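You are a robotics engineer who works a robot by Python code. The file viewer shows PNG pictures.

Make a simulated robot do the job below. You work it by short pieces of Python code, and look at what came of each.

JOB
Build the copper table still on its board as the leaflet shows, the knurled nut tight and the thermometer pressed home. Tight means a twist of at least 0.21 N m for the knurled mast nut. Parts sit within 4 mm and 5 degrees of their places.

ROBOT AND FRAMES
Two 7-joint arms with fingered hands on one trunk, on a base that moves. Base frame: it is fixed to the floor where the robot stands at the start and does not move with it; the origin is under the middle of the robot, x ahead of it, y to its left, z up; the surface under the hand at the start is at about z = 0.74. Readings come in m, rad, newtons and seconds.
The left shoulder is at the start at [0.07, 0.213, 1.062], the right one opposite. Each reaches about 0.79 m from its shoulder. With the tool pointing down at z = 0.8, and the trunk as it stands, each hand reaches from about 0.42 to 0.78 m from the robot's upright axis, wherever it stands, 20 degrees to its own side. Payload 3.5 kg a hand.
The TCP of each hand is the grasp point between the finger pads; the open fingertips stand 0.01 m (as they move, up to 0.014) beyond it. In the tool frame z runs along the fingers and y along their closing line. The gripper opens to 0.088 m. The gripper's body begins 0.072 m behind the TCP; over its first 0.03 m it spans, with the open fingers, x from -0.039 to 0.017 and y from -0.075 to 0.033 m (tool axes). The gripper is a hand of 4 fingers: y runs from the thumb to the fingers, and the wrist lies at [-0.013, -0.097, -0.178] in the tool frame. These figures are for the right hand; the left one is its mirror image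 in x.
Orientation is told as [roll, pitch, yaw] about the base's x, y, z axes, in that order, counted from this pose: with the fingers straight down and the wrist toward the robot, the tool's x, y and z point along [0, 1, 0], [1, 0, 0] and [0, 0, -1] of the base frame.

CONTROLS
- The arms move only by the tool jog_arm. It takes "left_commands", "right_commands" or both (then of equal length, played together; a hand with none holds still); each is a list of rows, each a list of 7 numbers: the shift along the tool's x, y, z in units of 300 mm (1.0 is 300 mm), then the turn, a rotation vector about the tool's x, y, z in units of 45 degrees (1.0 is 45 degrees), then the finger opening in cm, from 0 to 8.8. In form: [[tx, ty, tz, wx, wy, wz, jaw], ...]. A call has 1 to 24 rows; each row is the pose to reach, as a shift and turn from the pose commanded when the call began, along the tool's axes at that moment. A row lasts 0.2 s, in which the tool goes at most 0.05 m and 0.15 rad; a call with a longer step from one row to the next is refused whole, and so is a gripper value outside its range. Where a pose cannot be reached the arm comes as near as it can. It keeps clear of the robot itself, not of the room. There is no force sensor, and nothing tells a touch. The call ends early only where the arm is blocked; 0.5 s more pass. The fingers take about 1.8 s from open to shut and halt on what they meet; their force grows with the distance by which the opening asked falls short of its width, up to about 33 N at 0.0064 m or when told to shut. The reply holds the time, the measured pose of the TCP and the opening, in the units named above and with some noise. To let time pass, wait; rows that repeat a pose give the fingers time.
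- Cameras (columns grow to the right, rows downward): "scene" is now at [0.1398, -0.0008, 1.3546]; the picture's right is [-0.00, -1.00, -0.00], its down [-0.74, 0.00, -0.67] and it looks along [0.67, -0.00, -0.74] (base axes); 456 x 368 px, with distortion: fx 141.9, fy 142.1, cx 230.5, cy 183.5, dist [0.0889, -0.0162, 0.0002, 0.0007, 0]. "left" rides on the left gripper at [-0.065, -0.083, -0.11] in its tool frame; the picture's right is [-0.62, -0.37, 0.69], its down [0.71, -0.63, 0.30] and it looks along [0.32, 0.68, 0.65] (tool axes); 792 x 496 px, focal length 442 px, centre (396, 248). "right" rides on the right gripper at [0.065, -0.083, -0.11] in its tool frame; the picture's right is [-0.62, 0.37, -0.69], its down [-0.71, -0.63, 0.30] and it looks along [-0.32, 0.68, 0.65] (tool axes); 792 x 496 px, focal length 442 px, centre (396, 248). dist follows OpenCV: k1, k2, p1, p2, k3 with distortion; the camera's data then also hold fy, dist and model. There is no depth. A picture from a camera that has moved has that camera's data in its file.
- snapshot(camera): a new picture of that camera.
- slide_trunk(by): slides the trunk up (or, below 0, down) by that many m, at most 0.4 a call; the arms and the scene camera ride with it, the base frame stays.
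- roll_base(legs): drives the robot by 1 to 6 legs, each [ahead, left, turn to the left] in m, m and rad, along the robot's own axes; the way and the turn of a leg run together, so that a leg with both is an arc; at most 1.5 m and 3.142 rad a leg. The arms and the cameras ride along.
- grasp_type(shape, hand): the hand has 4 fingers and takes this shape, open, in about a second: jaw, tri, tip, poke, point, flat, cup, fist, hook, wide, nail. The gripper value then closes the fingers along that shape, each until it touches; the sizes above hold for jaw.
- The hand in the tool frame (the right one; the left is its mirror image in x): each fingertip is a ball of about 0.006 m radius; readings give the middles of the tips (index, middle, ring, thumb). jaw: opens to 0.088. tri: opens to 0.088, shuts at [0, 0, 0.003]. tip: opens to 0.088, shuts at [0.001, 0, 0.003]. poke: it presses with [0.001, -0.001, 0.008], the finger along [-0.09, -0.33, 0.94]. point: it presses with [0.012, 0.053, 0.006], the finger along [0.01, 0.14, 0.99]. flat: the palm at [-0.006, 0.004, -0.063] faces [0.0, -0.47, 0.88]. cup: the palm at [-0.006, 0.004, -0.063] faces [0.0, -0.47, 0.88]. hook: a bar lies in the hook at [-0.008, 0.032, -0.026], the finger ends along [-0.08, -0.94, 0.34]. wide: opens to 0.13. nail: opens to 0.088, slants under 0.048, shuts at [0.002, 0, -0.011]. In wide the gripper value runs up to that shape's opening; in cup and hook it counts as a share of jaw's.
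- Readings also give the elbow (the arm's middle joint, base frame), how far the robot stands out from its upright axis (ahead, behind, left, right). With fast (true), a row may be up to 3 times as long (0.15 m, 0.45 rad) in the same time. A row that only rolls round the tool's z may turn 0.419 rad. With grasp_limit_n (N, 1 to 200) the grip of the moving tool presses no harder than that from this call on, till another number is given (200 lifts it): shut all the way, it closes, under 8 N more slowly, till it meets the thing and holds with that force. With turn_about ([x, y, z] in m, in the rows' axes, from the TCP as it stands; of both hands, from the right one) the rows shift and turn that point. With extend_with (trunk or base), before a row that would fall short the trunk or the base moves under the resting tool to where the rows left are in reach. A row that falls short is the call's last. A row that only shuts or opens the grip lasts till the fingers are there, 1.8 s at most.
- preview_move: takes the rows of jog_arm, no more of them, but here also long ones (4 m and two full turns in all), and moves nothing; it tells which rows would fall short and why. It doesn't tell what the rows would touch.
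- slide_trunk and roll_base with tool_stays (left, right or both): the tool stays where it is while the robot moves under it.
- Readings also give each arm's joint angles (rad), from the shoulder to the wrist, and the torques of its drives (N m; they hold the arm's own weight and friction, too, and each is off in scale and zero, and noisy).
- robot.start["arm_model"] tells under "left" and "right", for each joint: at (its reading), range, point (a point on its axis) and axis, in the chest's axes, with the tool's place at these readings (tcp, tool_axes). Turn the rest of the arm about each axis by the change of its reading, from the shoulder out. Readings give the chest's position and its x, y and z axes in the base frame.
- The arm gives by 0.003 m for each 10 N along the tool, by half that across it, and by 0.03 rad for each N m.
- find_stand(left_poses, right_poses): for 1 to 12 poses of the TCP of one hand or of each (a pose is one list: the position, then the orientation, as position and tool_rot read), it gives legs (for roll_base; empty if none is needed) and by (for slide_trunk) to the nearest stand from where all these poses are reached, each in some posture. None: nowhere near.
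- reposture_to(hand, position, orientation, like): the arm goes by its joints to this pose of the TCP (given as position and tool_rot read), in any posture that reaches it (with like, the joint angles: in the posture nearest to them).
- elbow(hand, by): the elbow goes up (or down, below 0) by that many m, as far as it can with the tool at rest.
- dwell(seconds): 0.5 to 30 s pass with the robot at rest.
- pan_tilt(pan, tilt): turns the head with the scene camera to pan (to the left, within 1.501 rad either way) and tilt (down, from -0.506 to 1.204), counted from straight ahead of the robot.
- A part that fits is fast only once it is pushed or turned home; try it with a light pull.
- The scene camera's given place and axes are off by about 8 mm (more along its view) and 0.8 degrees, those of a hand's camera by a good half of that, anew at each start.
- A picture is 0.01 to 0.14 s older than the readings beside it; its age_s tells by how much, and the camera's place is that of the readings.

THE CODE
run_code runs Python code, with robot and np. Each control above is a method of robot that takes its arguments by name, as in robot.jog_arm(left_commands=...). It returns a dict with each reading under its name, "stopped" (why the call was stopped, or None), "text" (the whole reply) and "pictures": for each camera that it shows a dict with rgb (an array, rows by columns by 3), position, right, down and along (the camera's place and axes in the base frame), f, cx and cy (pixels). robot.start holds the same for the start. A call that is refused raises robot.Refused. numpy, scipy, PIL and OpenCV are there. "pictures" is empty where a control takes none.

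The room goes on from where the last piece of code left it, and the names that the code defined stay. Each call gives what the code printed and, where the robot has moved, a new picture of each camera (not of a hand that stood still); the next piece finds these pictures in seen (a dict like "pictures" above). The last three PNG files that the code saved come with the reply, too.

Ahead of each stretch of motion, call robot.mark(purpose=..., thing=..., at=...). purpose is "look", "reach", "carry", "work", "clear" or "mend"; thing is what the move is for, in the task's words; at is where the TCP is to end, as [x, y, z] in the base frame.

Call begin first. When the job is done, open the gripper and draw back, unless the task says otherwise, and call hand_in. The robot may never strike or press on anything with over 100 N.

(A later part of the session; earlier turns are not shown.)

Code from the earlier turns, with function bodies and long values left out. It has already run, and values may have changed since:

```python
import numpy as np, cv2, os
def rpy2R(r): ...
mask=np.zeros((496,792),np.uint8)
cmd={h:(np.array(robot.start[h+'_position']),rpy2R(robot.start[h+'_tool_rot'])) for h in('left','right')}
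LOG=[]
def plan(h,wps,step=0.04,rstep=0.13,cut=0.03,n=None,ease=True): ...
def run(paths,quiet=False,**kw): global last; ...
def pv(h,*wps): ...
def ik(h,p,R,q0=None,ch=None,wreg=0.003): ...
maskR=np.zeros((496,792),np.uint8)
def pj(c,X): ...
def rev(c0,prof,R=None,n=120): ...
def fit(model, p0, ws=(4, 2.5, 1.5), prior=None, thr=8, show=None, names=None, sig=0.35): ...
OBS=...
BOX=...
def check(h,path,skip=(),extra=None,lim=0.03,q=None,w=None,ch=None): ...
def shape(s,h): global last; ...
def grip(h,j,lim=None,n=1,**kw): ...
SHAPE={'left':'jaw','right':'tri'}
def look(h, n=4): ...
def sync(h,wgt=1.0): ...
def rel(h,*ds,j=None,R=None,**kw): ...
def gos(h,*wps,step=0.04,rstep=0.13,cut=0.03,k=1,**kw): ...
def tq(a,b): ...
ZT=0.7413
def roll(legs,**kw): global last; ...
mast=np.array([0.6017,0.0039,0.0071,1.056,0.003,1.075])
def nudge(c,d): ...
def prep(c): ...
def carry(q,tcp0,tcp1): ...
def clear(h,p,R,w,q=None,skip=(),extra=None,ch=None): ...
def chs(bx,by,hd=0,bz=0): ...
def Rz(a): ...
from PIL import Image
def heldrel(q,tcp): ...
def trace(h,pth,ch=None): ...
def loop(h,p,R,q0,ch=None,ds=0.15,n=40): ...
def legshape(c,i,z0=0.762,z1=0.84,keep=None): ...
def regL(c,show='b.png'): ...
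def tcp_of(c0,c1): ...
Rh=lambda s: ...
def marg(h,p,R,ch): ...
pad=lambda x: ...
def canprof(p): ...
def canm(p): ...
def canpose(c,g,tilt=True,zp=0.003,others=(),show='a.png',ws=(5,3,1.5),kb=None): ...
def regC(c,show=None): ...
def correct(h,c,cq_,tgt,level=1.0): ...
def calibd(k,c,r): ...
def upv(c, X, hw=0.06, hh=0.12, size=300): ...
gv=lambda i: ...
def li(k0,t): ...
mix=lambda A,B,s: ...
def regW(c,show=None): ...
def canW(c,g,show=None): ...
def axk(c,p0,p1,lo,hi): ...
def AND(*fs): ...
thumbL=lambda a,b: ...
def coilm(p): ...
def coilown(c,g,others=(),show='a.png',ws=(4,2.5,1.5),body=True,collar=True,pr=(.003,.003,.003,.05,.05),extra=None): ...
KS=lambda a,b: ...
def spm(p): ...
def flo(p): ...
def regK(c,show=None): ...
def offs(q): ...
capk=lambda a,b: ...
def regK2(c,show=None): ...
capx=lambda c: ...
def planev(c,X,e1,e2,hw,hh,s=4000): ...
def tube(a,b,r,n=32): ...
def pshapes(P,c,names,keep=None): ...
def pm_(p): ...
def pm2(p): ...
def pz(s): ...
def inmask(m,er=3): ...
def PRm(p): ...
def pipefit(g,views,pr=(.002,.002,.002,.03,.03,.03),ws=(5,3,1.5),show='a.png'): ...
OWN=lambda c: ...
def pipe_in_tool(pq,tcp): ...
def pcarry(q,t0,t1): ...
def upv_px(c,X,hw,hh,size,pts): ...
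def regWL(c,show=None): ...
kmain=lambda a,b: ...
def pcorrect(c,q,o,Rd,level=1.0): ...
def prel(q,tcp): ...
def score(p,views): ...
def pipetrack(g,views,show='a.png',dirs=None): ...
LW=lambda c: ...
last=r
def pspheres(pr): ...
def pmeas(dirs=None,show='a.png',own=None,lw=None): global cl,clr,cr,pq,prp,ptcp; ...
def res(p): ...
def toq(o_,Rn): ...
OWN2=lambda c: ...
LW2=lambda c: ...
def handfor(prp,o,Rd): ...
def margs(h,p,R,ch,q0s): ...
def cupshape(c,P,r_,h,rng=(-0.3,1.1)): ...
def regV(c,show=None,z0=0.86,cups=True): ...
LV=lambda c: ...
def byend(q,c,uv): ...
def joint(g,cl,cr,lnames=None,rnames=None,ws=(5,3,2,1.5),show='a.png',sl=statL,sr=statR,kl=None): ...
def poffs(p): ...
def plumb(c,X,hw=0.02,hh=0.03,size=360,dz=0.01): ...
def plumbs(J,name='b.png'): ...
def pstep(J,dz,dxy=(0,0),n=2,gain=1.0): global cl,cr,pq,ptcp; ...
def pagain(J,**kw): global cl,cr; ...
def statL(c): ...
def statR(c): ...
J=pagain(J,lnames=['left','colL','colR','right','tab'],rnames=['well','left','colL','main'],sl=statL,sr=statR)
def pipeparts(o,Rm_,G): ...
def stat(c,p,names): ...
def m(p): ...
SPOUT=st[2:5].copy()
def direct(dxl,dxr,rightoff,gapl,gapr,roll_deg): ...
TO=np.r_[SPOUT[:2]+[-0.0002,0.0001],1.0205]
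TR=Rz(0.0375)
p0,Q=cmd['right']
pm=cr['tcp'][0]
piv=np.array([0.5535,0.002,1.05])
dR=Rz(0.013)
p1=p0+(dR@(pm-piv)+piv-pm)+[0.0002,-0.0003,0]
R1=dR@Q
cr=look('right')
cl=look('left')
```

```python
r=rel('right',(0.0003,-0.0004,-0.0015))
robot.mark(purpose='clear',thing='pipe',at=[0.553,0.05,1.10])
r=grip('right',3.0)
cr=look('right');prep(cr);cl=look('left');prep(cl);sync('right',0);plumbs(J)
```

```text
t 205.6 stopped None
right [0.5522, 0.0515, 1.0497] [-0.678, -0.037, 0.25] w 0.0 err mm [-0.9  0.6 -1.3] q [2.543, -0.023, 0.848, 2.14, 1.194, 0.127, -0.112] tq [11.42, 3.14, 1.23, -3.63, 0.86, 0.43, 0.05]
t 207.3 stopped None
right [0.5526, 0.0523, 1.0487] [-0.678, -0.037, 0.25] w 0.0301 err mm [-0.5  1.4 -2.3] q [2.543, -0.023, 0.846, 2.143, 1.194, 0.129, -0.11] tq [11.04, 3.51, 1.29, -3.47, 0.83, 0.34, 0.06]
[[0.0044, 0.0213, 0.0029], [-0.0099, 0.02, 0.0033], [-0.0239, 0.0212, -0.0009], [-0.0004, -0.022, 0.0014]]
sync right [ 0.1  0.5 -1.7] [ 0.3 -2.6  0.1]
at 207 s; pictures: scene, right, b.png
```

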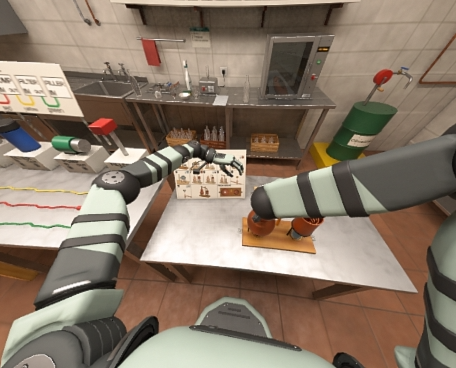

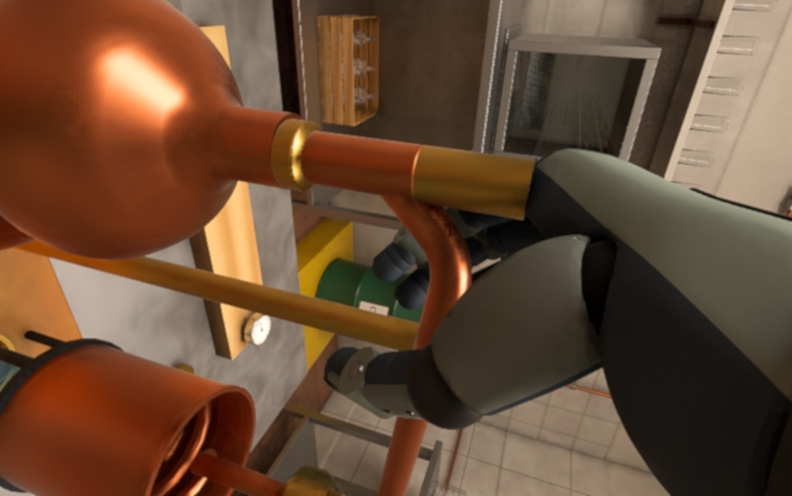

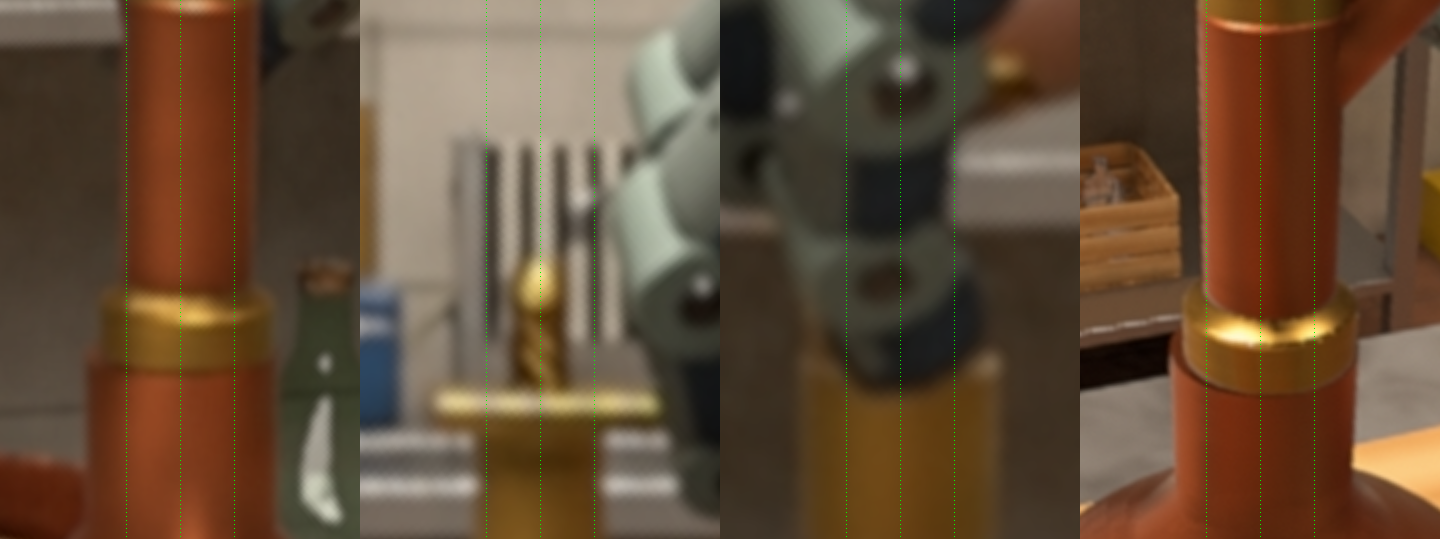

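```python
def views_of(X,rad=0.02,maxd=0.6):
    out=[]
    for i,(k,c,r) in enumerate(LOG):
        if k=='scene': continue
        try: d=calibd(k,c,r)
        except Exception as e: continue
        Xs=np.array(X)+np.array([[0,0,0],[rad,0,0],[-rad,0,0],[0,rad,0],[0,-rad,0]]);u=pj(d,Xs);z=(Xs-d['position'])@d['along'];m=mask if k=='left' else maskR
        if all((z[j]>0) and 0<=u[j,0]<791 and 0<=u[j,1]<495 and not m[int(u[j,1]),int(u[j,0])] for j in range(5)) and z[0]<maxd and (not out or min(np.linalg.norm(p[1]['position']-d['position']) for p in out)>0.04): out.append((i,d,z[0]))
    return sorted(out,key=lambda a:a[2])
NV=views_of([0.718,-0.2317,0.75]);print([(i,d['position'].round(2),round(z,2)) for i,d,z in NV])
T=[]
for i,d,z in NV[:10]:
    t=upv(d,[0.718,-0.2317,0.75],0.024,0.024,340).copy();cv2.putText(t,str(i),(5,20),0,0.6,(0,255,0),2);T.append(t)
while len(T)%5: T.append(T[0]*0)
Image.fromarray(np.vstack([np.hstack(T[i:i+5]) for i in range(0,len(T),5)])).save('a.png')
TV=views_of([0.822,-0.231,0.78]);print([(i,d['position'].round(2),round(z,2)) for i,d,z in TV])
T=[]
for i,d,z in TV[:10]:
    t=upv(d,[0.822,-0.231,0.778],0.03,0.03,340).copy();cv2.putText(t,str(i),(5,20),0,0.6,(0,255,0),2);T.append(t)
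while len(T)%5: T.append(T[0]*0)
Image.fromarray(np.vstack([np.hstack(T[i:i+5]) for i in range(0,len(T),5)])).save('c.png')
```

```text
[(45, array([ 0.45, -0.29,  0.99]), np.float64(0.36)), (95, array([0.64, 0.2 , 0.89]), np.float64(0.4)), (93, array([0.65, 0.23, 0.91]), np.float64(0.43)), (141, array([ 0.45, -0.11,  1.16]), np.float64(0.46)), (16, array([ 0.51, -0.26,  1.28]), np.float64(0.48)), (104, array([ 0.44, -0.49,  1.12]), np.float64(0.49)), (168, array([0.44, 0.14, 1.11]), np.float64(0.49)), (111, array([ 0.33, -0.21,  1.09]), np.float64(0.5)), (81, array([0.44, 0.09, 1.16]), np.float64(0.5)), (129, array([ 0.45, -0.1 ,  1.24]), np.float64(0.52)), (102, array([0.22, 0.  , 0.96]), np.float64(0.57))]
[(65, array([ 0.73, -0.27,  1.04]), np.float64(0.22)), (112, array([ 0.62, -0.34,  1.08]), np.float64(0.3)), (95, array([0.64, 0.2 , 0.89]), np.float64(0.43)), (93, array([0.65, 0.23, 0.91]), np.float64(0.46)), (166, array([0.56, 0.12, 1.15]), np.float64(0.47)), (141, array([ 0.45, -0.11,  1.16]), np.float64(0.52)), (16, array([ 0.51, -0.26,  1.28]), np.float64(0.53)), (81, array([0.44, 0.09, 1.16]), np.float64(0.56)), (111, array([ 0.33, -0.21,  1.09]), np.float64(0.56)), (168, array([0.44, 0.14, 1.11]), np.float64(0.58)), (129, array([ 0.45, -0.1 ,  1.24]), np.float64(0.58))]
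at 207 s; pictures: a.png, c.png
```

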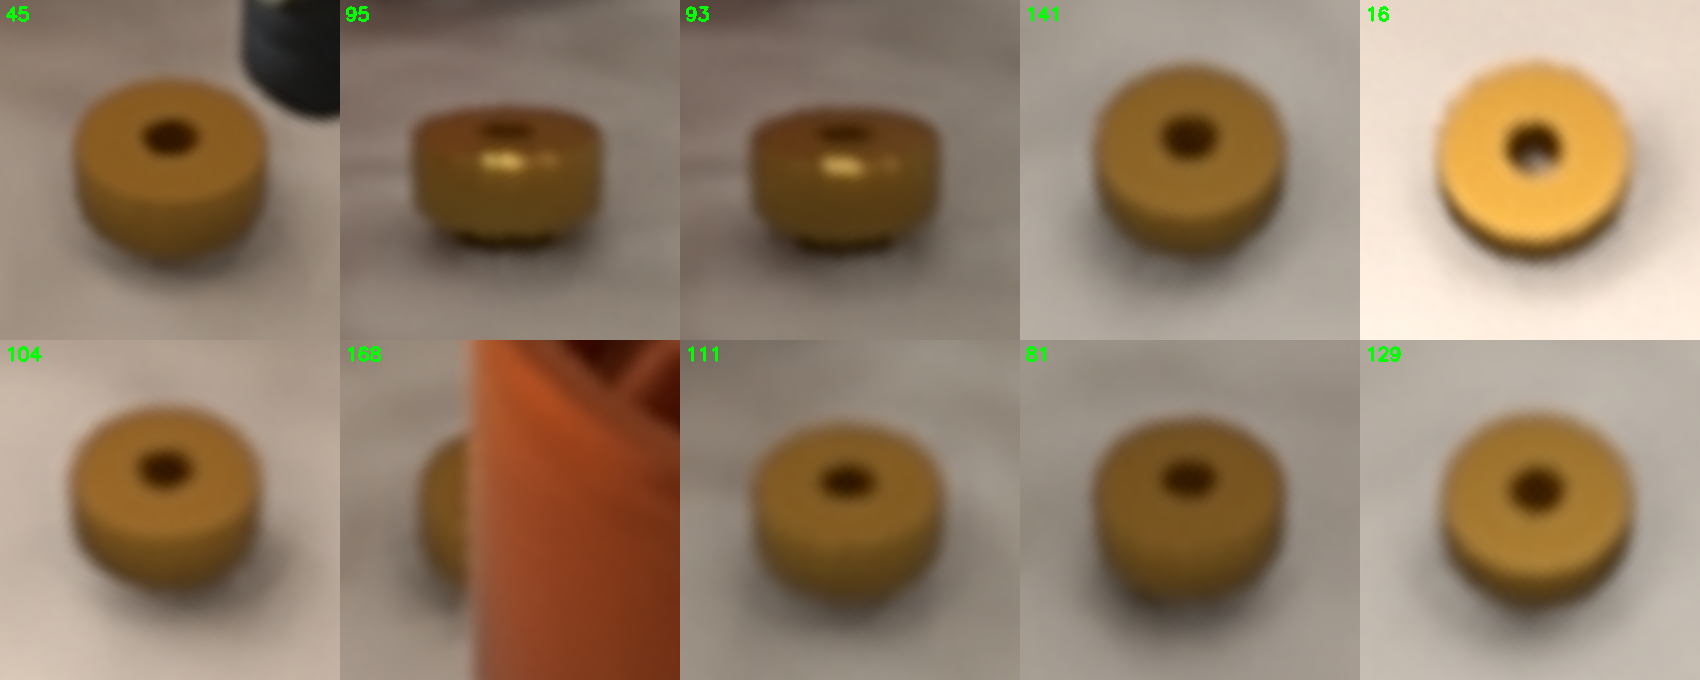

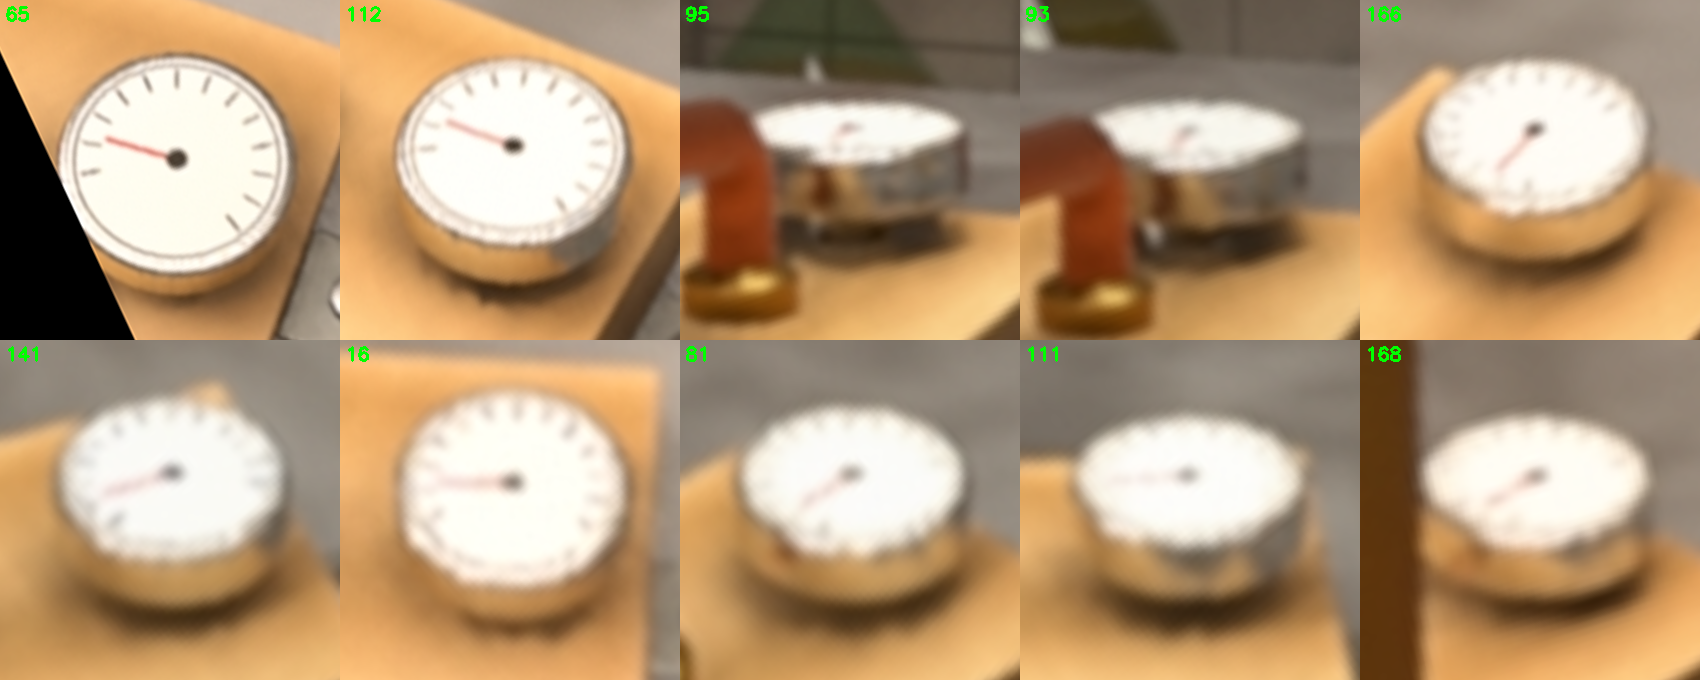

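```python
ND={i:d for i,d,z in NV};TD={i:d for i,d,z in TV}
for d in list(ND.values())+list(TD.values()): prep(d)
nv=[ND[45],ND[95],ND[141],ND[16],ND[104]]
def m(p):
    return [(nudge(c,np.r_[p[5+2*i:7+2*i],0,0,0,0]),rev(p[:2],[(p[3]+0.0008,p[2]),(p[3],p[2]-0.0008),(p[4]-0.0008,p[2]),(p[4],p[2]-0.0008)],n=48),(lambda a,b:b[:,1]<0.7) if i==1 else None) for i,c in enumerate(nv)]
NUT=fit(m,np.r_[0.718,-0.2317,0.0135,0.7455,0.756,np.zeros(10)],ws=(3,2,1.5),prior=[.003]*5+[.0003]*10,thr=4,show='a.png')
tv=[TD[65],TD[112],TD[141],TD[16]]
def m(p):
    o=[]
    for i,c in enumerate(tv):
        c=nudge(c,np.r_[p[5+2*i:7+2*i],0,0,0,0]);o+=[(c,rev(p[:2],[(p[3],p[2]),(p[4]-0.001,p[2]),(p[4],p[2]-0.001)],n=48),lambda a,b:a[:,0]>3)]
    return o
TH=fit(m,np.r_[0.822,-0.231,0.0205,0.774,0.786,np.zeros(8)],ws=(4,2,1.5),prior=[.003]*5+[.0003]*8,thr=4,show='b.png')
def yawrange(h,ch,p=(0.6017,0.0039,1.072),y0=0.4,lim=0.12):
    p=np.array(p);e,m_,q0=margs(h,p,rpy2R([0,0,y0]),ch,[[2.4,0.4,0.9,1.9,0.9,0,-0.4]]);out=[]
    for s in(1,-1):
        q=q0;y=y0
        while abs(y)<3:
            q2,e,m_=ik(h,p,rpy2R([0,0,y+0.15*s]),q,ch)
            if e>0.001 or m_<lim: break
            q=q2;y+=0.15*s
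        out.append(round(y,2))
    return out
for bx,by,bz in((0.07,0.18,0.104),(0.148,0.18,0.104),(0.148,0.1,0.104),(0.148,0.0,0.104),(0.1,0.05,0.104),(0.148,0.1,0.2),(0.148,0.0,0.2)):
    ch=chs(bx,by,0,bz)
    o=[margs('right',np.array(p),rpy2R([0,0,y]),ch,[[1.8,0.4,0.9,1.2,0.5,0,-0.6]]) for p,y in(((0.718,-0.232,0.753),0.0),((0.822,-0.231,0.783),0.1),((0.55,0.104,1.16),0.1),((0.55,0.104,1.1),0.1))]
    print(bx,by,bz,'right',yawrange('right',ch),'left',yawrange('left',ch,y0=-0.5),*[(f'{m:6.2f}' if e<0.002 else f'  x{e*1e3:3.0f}') for e,m,q in o])
```

```text
fit [ 0.7185 -0.2317  0.0136  0.745   0.7563  0.0004 -0.0003  0.0001 -0.0006  0.0001  0.0004 -0.0006 -0.0001 -0.0003  0.001 ] sd mm [0.18 0.15 0.05 0.26 0.22 0.15 0.17 0.24 0.18 0.17 0.17 0.19 0.16 0.17 0.19] med [(43, 0.15), (26, 0.11), (36, 0.14), (37, 0.18), (33, 0.25)]
fit [ 0.821  -0.2321  0.0191  0.7734  0.7887 -0.0003 -0.0007 -0.0001 -0.0006  0.0006 -0.0006  0.      0.0005] sd mm [0.31 0.15 0.05 0.49 0.48 0.2  0.17 0.18 0.19 0.18 0.25 0.18 0.17] med [(92, 0.33), (85, 0.13), (39, 0.25), (40, 0.17)]
0.07 0.18 0.104 right [2.65, -1.4] left [-0.5, -1.55]   0.61   x 62   0.34   0.44
0.148 0.18 0.104 right [3.1, -1.85] left [-0.35, -2.15]   1.20   0.22   0.24   0.21
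0.148 0.1 0.104 right [3.1, -1.25] left [0.1, -2.75]   1.11   0.73   0.27   0.37
0.148 0.0 0.104 right [3.1, -0.65] left [0.7, -3.05]   1.01   0.80   0.26   0.24
0.1 0.05 0.104 right [2.95, -0.8] left [0.4, -2.75]   0.99   x  8   0.34   0.38
0.148 0.1 0.2 right [3.1, -1.4] left [-0.05, -2.75]   1.01   x 16   0.34   0.30
0.148 0.0 0.2 right [3.1, -0.5] left [0.55, -3.05]   0.90   0.18   0.21   0.15
at 207 s; pictures: a.png, b.png
```

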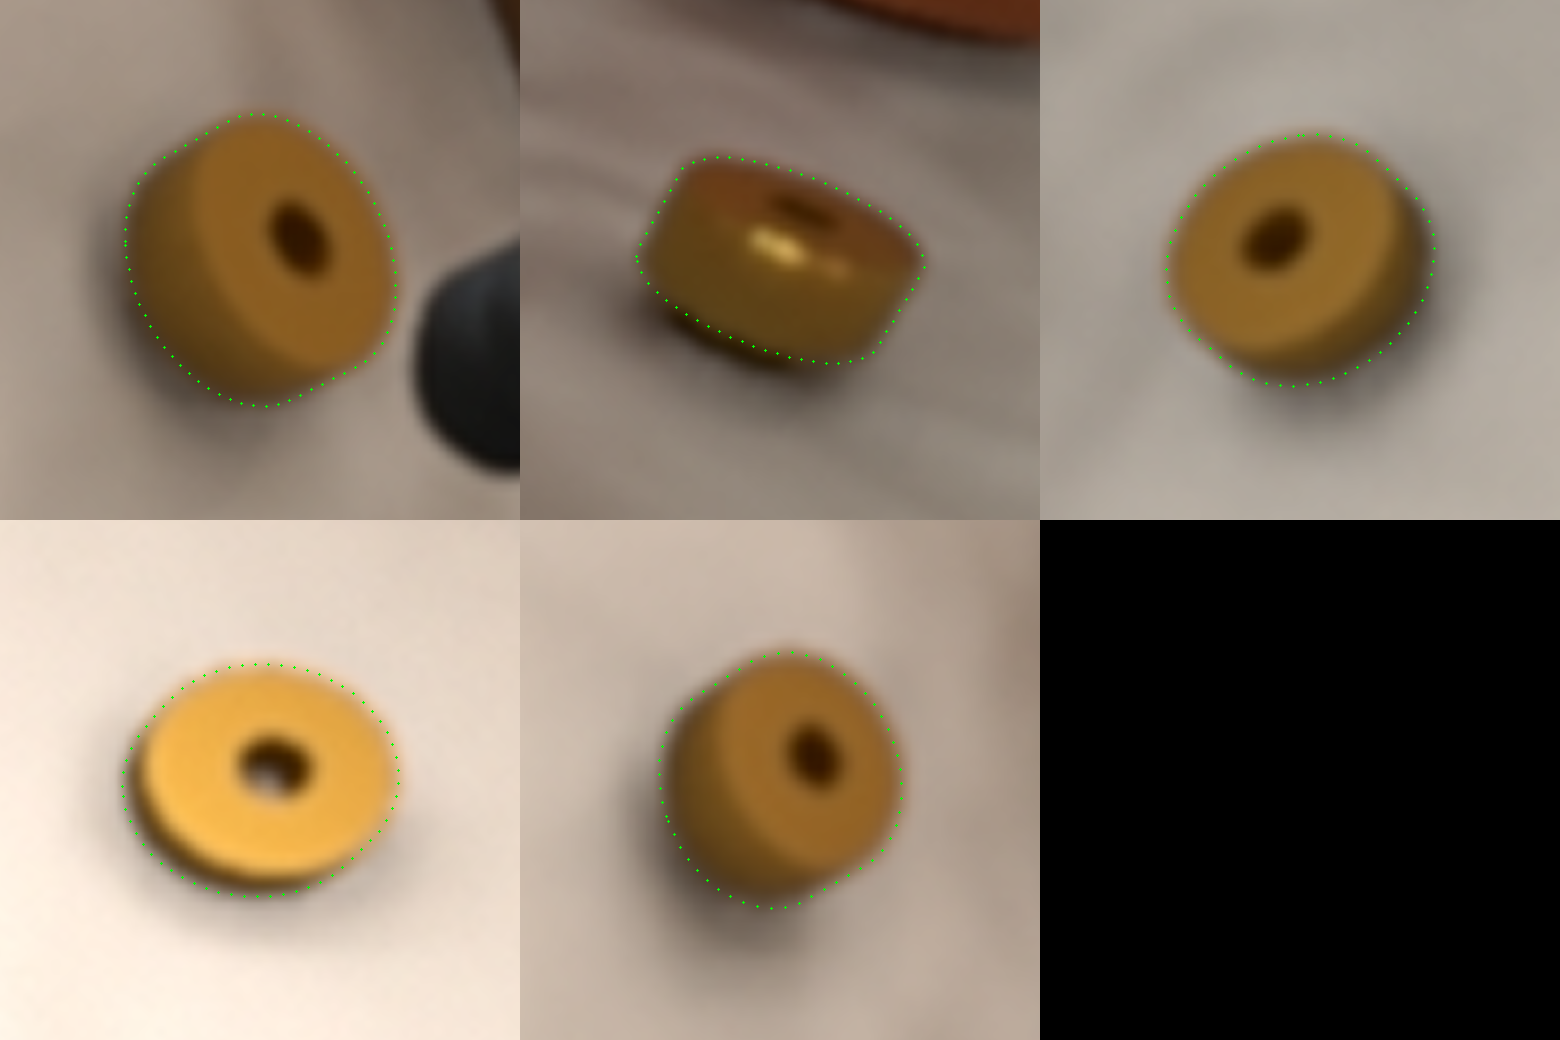

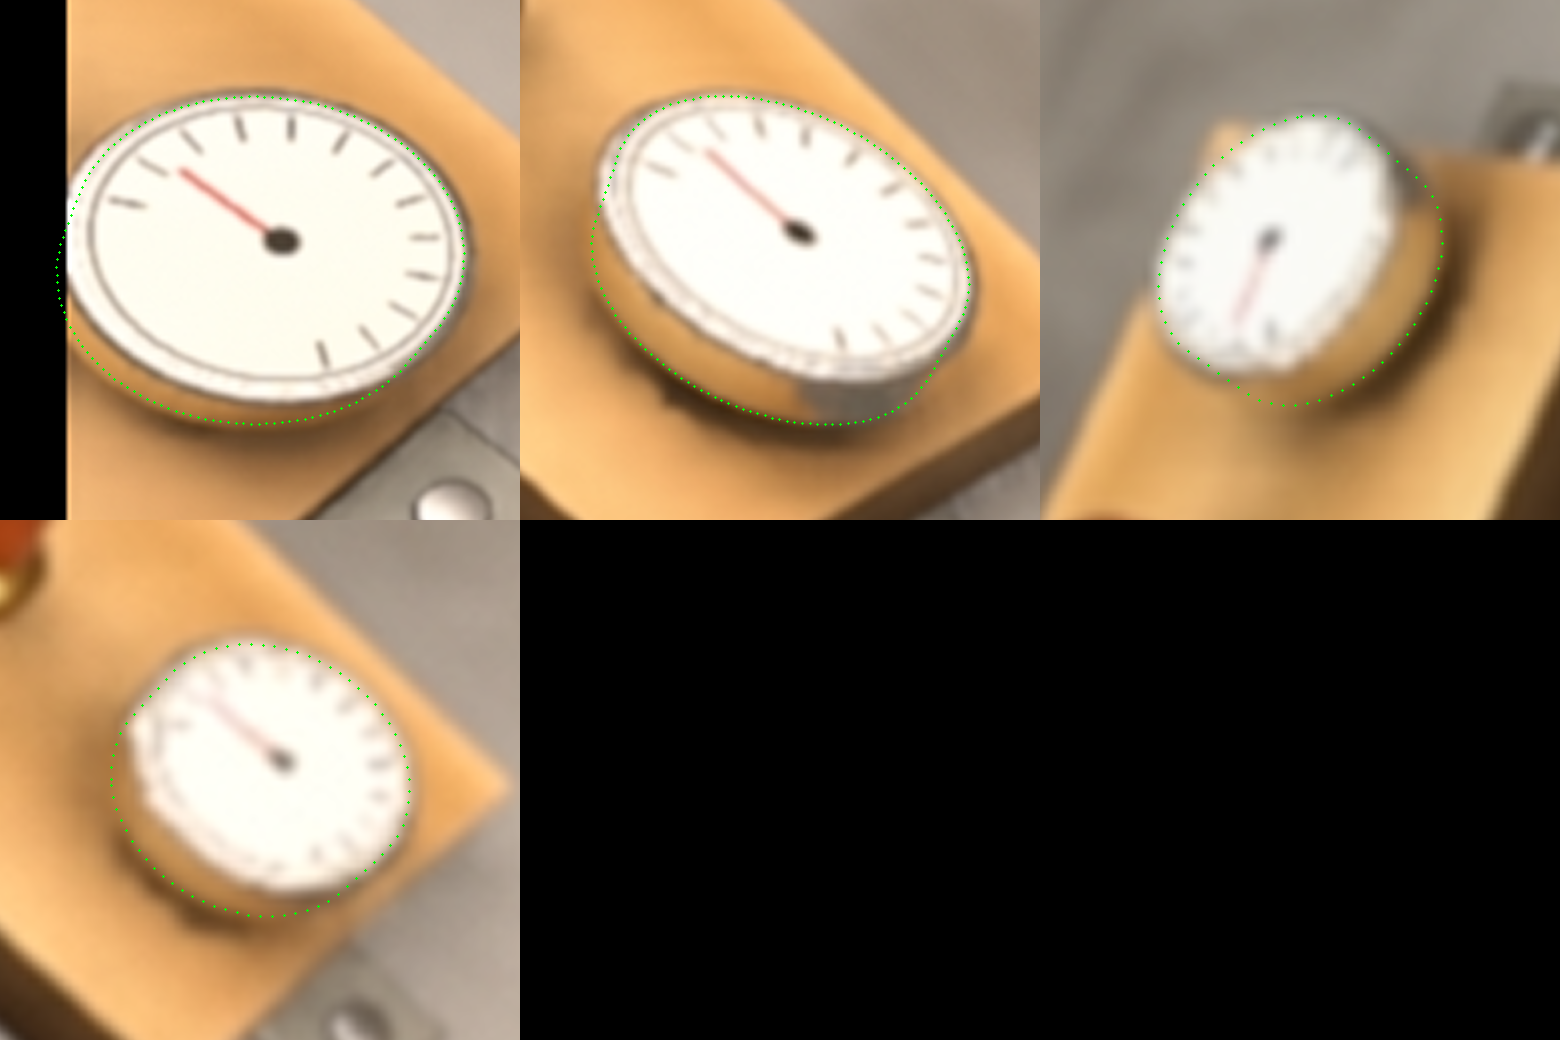

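```python
OBS['well']=(SPOUT[0],SPOUT[1],0,0.0075,1.02,1.089);OBS['mast']=(mast[0],mast[1],0,0.0071,0.757,1.056);OBS['stud']=(mast[0],mast[1],0,0.003,1.05,1.075)
OBS['nut']=(NUT[0],NUT[1],0,0.0136,ZT,0.7563);OBS['thermo']=(0.8215,-0.2315,0,0.0205,0.766,0.787)
Tp=lambda X:TO+TR@np.array(X)
for i,s in enumerate(np.arange(0.02,0.186,0.008)):
    X=Tp([0,-s,min(pz(s),0.049)]);OBS[f'pipe{i}']=(X[0],X[1],0,0.0058,X[2]-0.0055,X[2]+0.0055)
BOX['tab']=(Tp([0.033,-0.1022,0.0375]),[0.028,0.0128,0.0017],0.0375)
p0,Q=cmd['right'];RN=rpy2R([0,0,0.7])
wr=[(p0+[0,0,0.055],Q),((0.60,-0.06,1.115),mix(Q,RN,0.5)),((0.65,-0.17,1.03),mix(Q,RN,0.9)),((0.655,-0.185,0.98),RN)]
qr=check('right',plan('right',wr,cut=0.02),lim=0.035);pv('right',*wr)
ql=np.array(last['left_joint angles'])
for s in np.linspace(0,1,4):
    ch=chs(0.07+0.078*s,0.18-0.08*s,0,0.104);ql,e,m_=ik('left',*cmd['left'],ql,ch);o=clear('right',np.array(wr[-1][0])+s*np.array([0.078,-0.08,0]),RN,0.03,qr,ch=ch);k=min(o,key=lambda k:o[k][0]);print(round(e,4),round(m_,2),k,o[k])
```

```text
rows 11 ik err 0.0 limit margin 0.28 q end [ 2.19  0.89  0.56  1.28  0.43 -0.64 -1.55] [('pipe5', 7, 'thumb', 0), ('pipe4', 8, 'thumb', 0), ('pipe6', 9, 'thumb', 0), ('pipe3', 10, 'index', 0), ('well', 12, 'index', 0), ('pipe2', 12, 'index', 0), ('pipe7', 13, 'thumb', 0), ('pipe1', 14, 'index', 0), ('pipe0', 16, 'index', 0), ('pipe8', 19, 'thumb', 0), ('pipe9', 26, 'thumb', 0), ('stud', 27, 'index', 3), ('tab', 28, 'ring', 0), ('pipe10', 33, 'thumb', 2), ('pipe11', 34, 'thumb', 2)]
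every row is in reach
right fingertips at the last pose, as now bent (base frame): [[0.667, -0.167, 0.976], [0.677, -0.179, 0.975], [0.685, -0.189, 0.979], [0.637, -0.199, 0.977]]
0.0 0.8 pipe20 (np.float64(0.08715540071317056), 'cam')
0.0 0.86 pipe20 (np.float64(0.11213207197236155), 'cam')
0.0 0.89 pipe20 (np.float64(0.14147723350075353), 'cam')
0.0 0.89 pipe20 (np.float64(0.17335951493081594), 'cam')
at 207 s; pictures: scene
```

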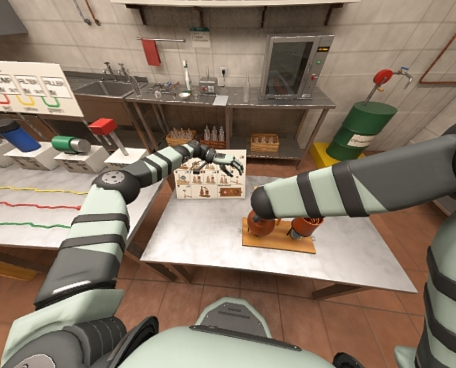

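```python
wr=[(p0+[0,0,0.055],Q),((0.60,-0.06,1.115),mix(Q,RN,0.5)),((0.645,-0.16,1.01),RN)]
check('right',plan('right',wr,cut=0.02)[2:],lim=0.035)
robot.mark(purpose='clear',thing='pipe',at=[0.645,-0.16,1.01])
r=gos('right',*wr,cut=0.02)
cl=look('left');prep(cl);L31=cl
robot.mark(purpose='reach',thing='knurled nut',at=[0.7185,-0.2317,0.7537])
r=roll([[0.077,-0.08,0]],tool_stays='left')
shape('tri','right');SHAPE['right']='tri'
cr=look('right');cl=look('left');prep(cl);prep(cr)
Image.fromarray(upv(cl,[0.57,0.04,1.05],0.075,0.05,1200)).save('a.png')
```

```text
rows 8 ik err 0.0 limit margin 0.28 q end [ 2.31  0.89  0.55  1.39  0.49 -0.6  -1.5 ] [('stud', 26, 'index', 1), ('pipe8', 31, 'thumb', 0), ('pipe9', 32, 'thumb', 0), ('pipe7', 32, 'thumb', 0), ('pipe10', 33, 'thumb', 0), ('pipe11', 34, 'thumb', 0)]
t 210.4 stopped None
right [0.646, -0.16, 1.0075] [-0.002, 0.005, 0.701] w 0.0305 err mm [ 1.   0.  -2.5] q [2.316, 0.887, 0.543, 1.41, 0.49, -0.585, -1.501] tq [14.13, -6.56, 4.79, -3.17, -0.88, 0.01, 0.08]
t 213.5 stopped None
left [0.6636, 0.2365, 1.0397] [0.006, -0.599, -1.652] w 0.0333 err mm [-1.4  1.5 -0.3] q [1.838, 0.874, 1.093, 1.456, 0.073, -1.079, -1.772] tq [12.47, -2.68, 6.83, -2.02, -1.03, -0.35, 0.03]
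right [0.7203, -0.2404, 1.0071] [0.0, 0.005, 0.699] w 0.0305 err mm [-1.2 -1.3 -0.4] q [2.325, 0.883, 0.543, 1.407, 0.497, -0.593, -1.499] tq [13.09, -6.68, 4.82, -3.68, -1.01, -0.1, 0.08]
[0.1468, 0.1029, -0.004]
tri 0.0856 [[0.0071, 0.0503, 0.0022], [-0.0067, 0.0485, 0.0021], [-0.0215, -0.0071, -0.0444], [-0.0002, -0.0506, 0.0011]] None
at 214 s; pictures: scene, right, a.png
```

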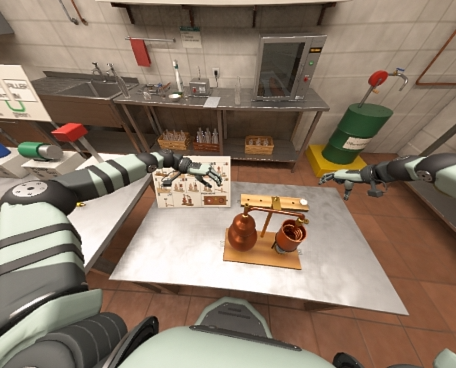

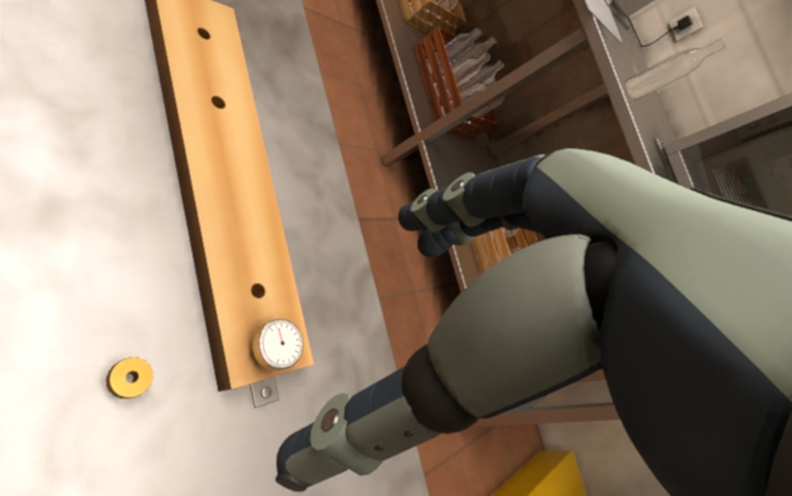

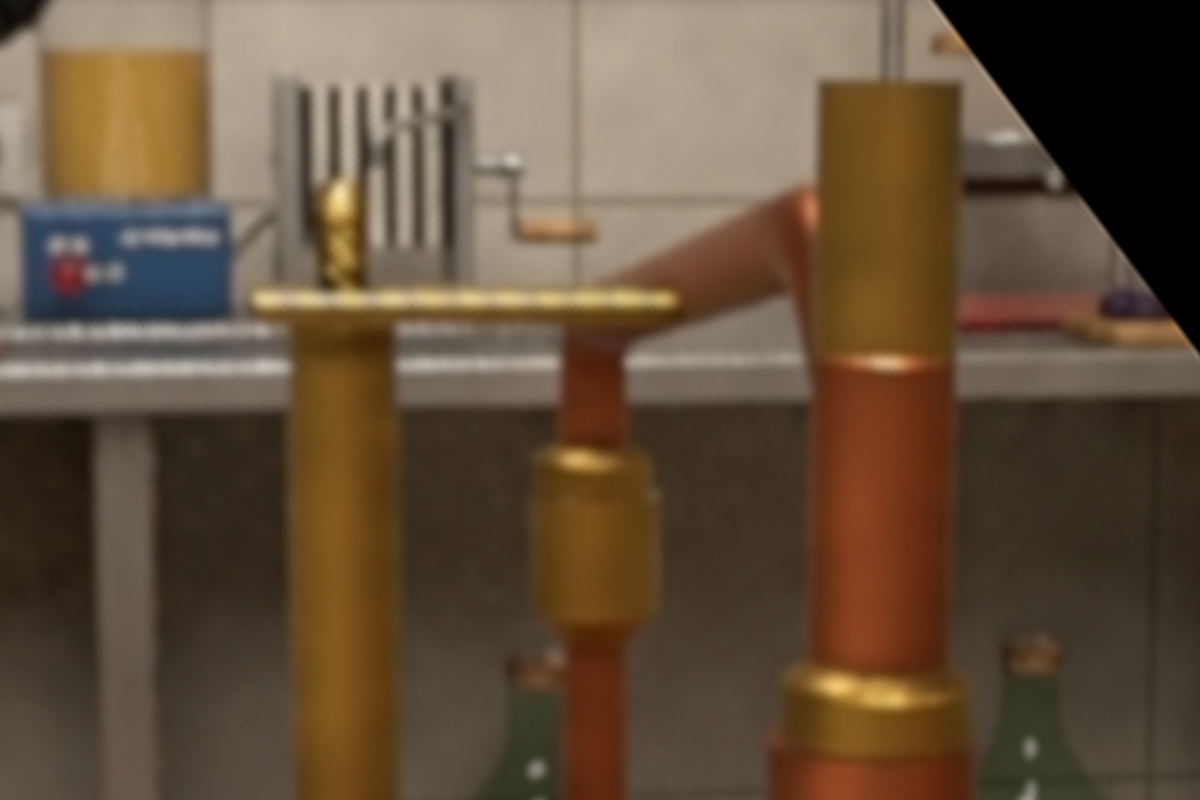

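```python
sync('right',0.7);YN=0.75;RN=rpy2R([0,0,YN]);pN=np.array([NUT[0],NUT[1],0.7540])
wr=[(pN+[0,0,0.08],RN,4.4),(pN+[0,0,0.018],RN,3.8)]
check('right',plan('right',wr)+[(pN,RN,3.6)],lim=0.04)
r=gos('right',*wr)
NR,NH,NC=0.0136,0.015,0.0037
def nutshape(p): return rev(p[:3],[(NC+0.0008,NR),(NC,NR-0.0008),(NH-0.0008,NR),(NH,NR-0.0008)],tq(p[3],p[4]),48)
def nuthole(p): return rev(p[:3],[(NH,0.0039)],tq(p[3],p[4]),32)
def nutfit(c,g,keep=None,pr=(.003,.003,.001,1e-4,1e-4),others=(),show='a.png',ws=(6,3,1.5)):
    return fit(lambda p:[(c,nutshape(p),keep),(c,nuthole(p),None)]+[(d,nutshape(p),k) for d,k in others],g,ws=ws,prior=pr,thr=4,show=show)
cr=look('right');prep(cr);sync('right',0)
nq=nutfit(cr,np.r_[NUT[:2],ZT,0,0]);print('nut in tool',(cr['tcp'][1].T@(nq[:3]+[0,0,0.0094]-cr['tcp'][0])*1e3).round(1))
```

```text
sync right [-0.2 -1.9 -0.5] [-2.7  3.7 -0.3]
rows 8 ik err 0.0 limit margin 0.7 q end [ 1.54  0.78  0.67  1.09 -0.   -0.44 -1.56] [('table', 4, 'index', 7), ('nut', 4, 'thumb', 7), ('rack', 22, 'middle', 7)]
t 217.1 stopped None
right [0.718, -0.2352, 0.7729] [-0.003, 0.002, 0.755] w 0.0381 err mm [-0.5 -3.5  0.9] q [1.635, 0.801, 0.595, 1.162, -0.005, -0.431, -1.534] tq [14.65, -0.14, 3.16, -3.02, -1.07, -0.15, 0.03]
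sync right [-0.5 -3.7  0.9] [-2.6 -1.4  4.3]
fit [ 0.7167 -0.2329  0.7419  0.     -0.    ] sd mm [0.13 0.04 0.16 0.1  0.1 ] med [(93, 0.28), (25, 0.86)]
nut in tool [ 2.8  0.7 21.7]
at 217 s; pictures: scene, right, a.png
```

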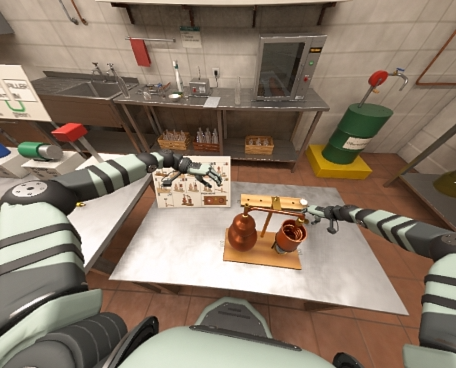

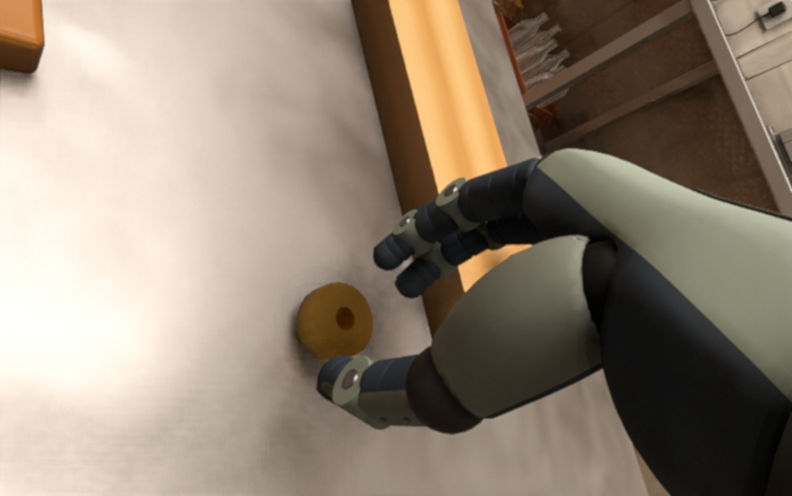

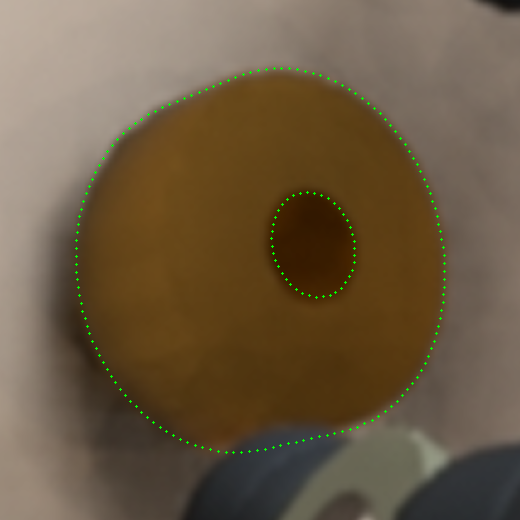

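```python
R_=cr['tcp'][1];d=R_@(R_.T@(nq[:3]+[0,0,0.0094]-cr['tcp'][0])-[-0.0002,0.0005,0.0030]);print(d*1e3)
r=rel('right',d*[0.8,0.8,0.3],d*[1,1,0.75],d,j=3.4)
cr=look('right');prep(cr);sync('right',0)
kN=lambda a,b:(a[:,1]<343)&~((a[:,0]>372)&(a[:,1]<300)&(a[:,0]<420))
nq=nutfit(cr,nq,keep=kN);print('nut in tool',(cr['tcp'][1].T@(nq[:3]+[0,0,0.0094]-cr['tcp'][0])*1e3).round(1),r['right_fingertips'])
```

```text
[ -1.9018   2.2949 -18.6881]
t 217.9 stopped None
right [0.7169, -0.2314, 0.7529] [-0.001, 0.002, 0.755] w 0.0327 err mm [ 0.3 -2.  -0.4] q [1.573, 0.78, 0.607, 1.124, -0.042, -0.421, -1.527] tq [15.45, -0.08, 3.17, -2.72, -1.07, 0.03, 0.06]
sync right [-0.1 -2.7  0.4] [-2.3 -0.1  5.1]
fit [ 0.7166 -0.2325  0.7425  0.     -0.    ] sd mm [0.15 0.04 0.15 0.1  0.1 ] med [(54, 0.19), (26, 0.55)]
nut in tool [-0.4 -0.2  1.8] [[0.0066, 0.0231, 0.0026], [-0.0072, 0.0218, 0.0028], [-0.0209, -0.0058, -0.0472], [-0.0008, -0.0227, 0.0022]]
at 218 s; pictures: scene, right, a.png
```

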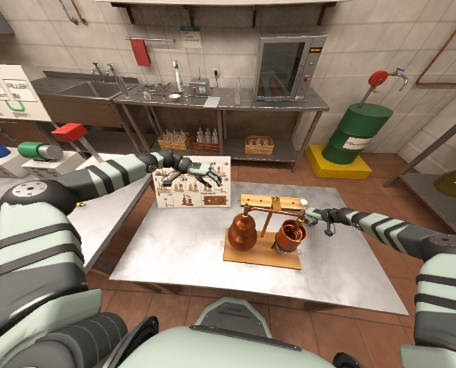

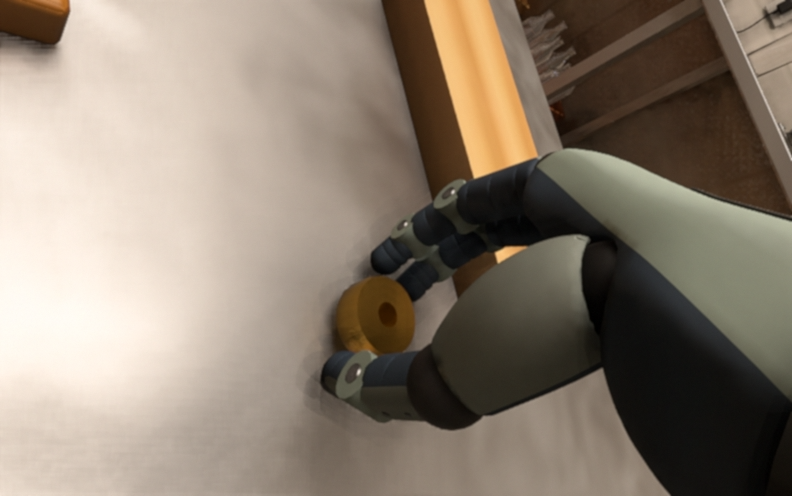

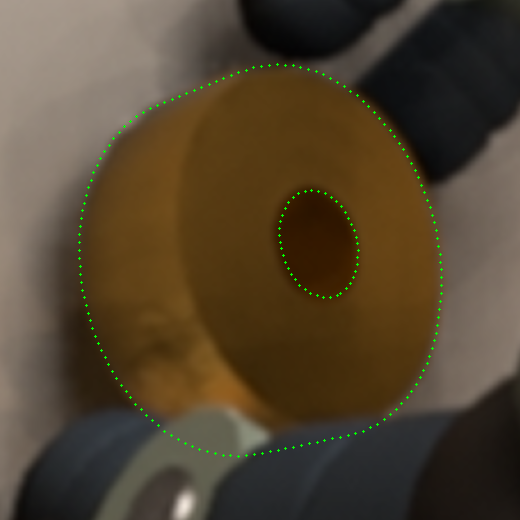

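```python
r=grip('right',0,lim=10)
robot.mark(purpose='carry',thing='knurled nut',at=[0.6017,0.0038,1.078])
nq0=nq;ntcp=cr['tcp']
r=rel('right',(0,0,0.006),(0,0,0.016),(0,0,0.025))
cr=look('right');prep(cr)
kN=lambda a,b:(a[:,1]<338)&~((a[:,0]>378)&(a[:,1]<305)&(a[:,0]<420))
nq=nutfit(cr,carry(nq0,ntcp,cr['tcp']),keep=kN,pr=(.003,.003,.002,.1,.1));hn=heldrel(nq,cr['tcp']);print(hn,r['right_fingertips'])
```

```text
t 219.4 stopped None
right [0.7169, -0.2314, 0.7531] [-0.003, 0.002, 0.755] w 0.0212 err mm [ 0.3 -2.  -0.2] q [1.573, 0.782, 0.607, 1.126, -0.042, -0.421, -1.527] tq [15.62, -0.02, 3.07, -2.74, -1.0, -0.05, 0.05]
[[0.0068, 0.0155, 0.0027], [-0.0072, 0.0174, 0.0026], [-0.0212, -0.0053, -0.0504], [0.0, -0.0171, 0.0019]]
t 220.5 stopped None
right [0.7162, -0.2301, 0.7792] [-0.003, 0.002, 0.755] w 0.0212 err mm [-0.4 -0.7  0.9] q [1.635, 0.829, 0.649, 1.201, 0.054, -0.407, -1.578] tq [15.02, -0.5, 3.57, -2.72, -1.1, -0.18, 0.05]
fit [ 0.7174 -0.2307  0.7656  0.016  -0.0467] sd mm [ 0.3   0.14  0.25 10.07  8.  ] med [(49, 0.19), (26, 0.54)]
(array([-0.002 ,  0.0018,  0.0131]), array([ 0.0177, -0.0465, -0.9988])) [[0.0068, 0.0155, 0.0027], [-0.0072, 0.0174, 0.0026], [-0.0206, -0.0042, -0.0548], [0.0, -0.0171, 0.0019]]
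at 221 s; pictures: scene, right, a.png
```

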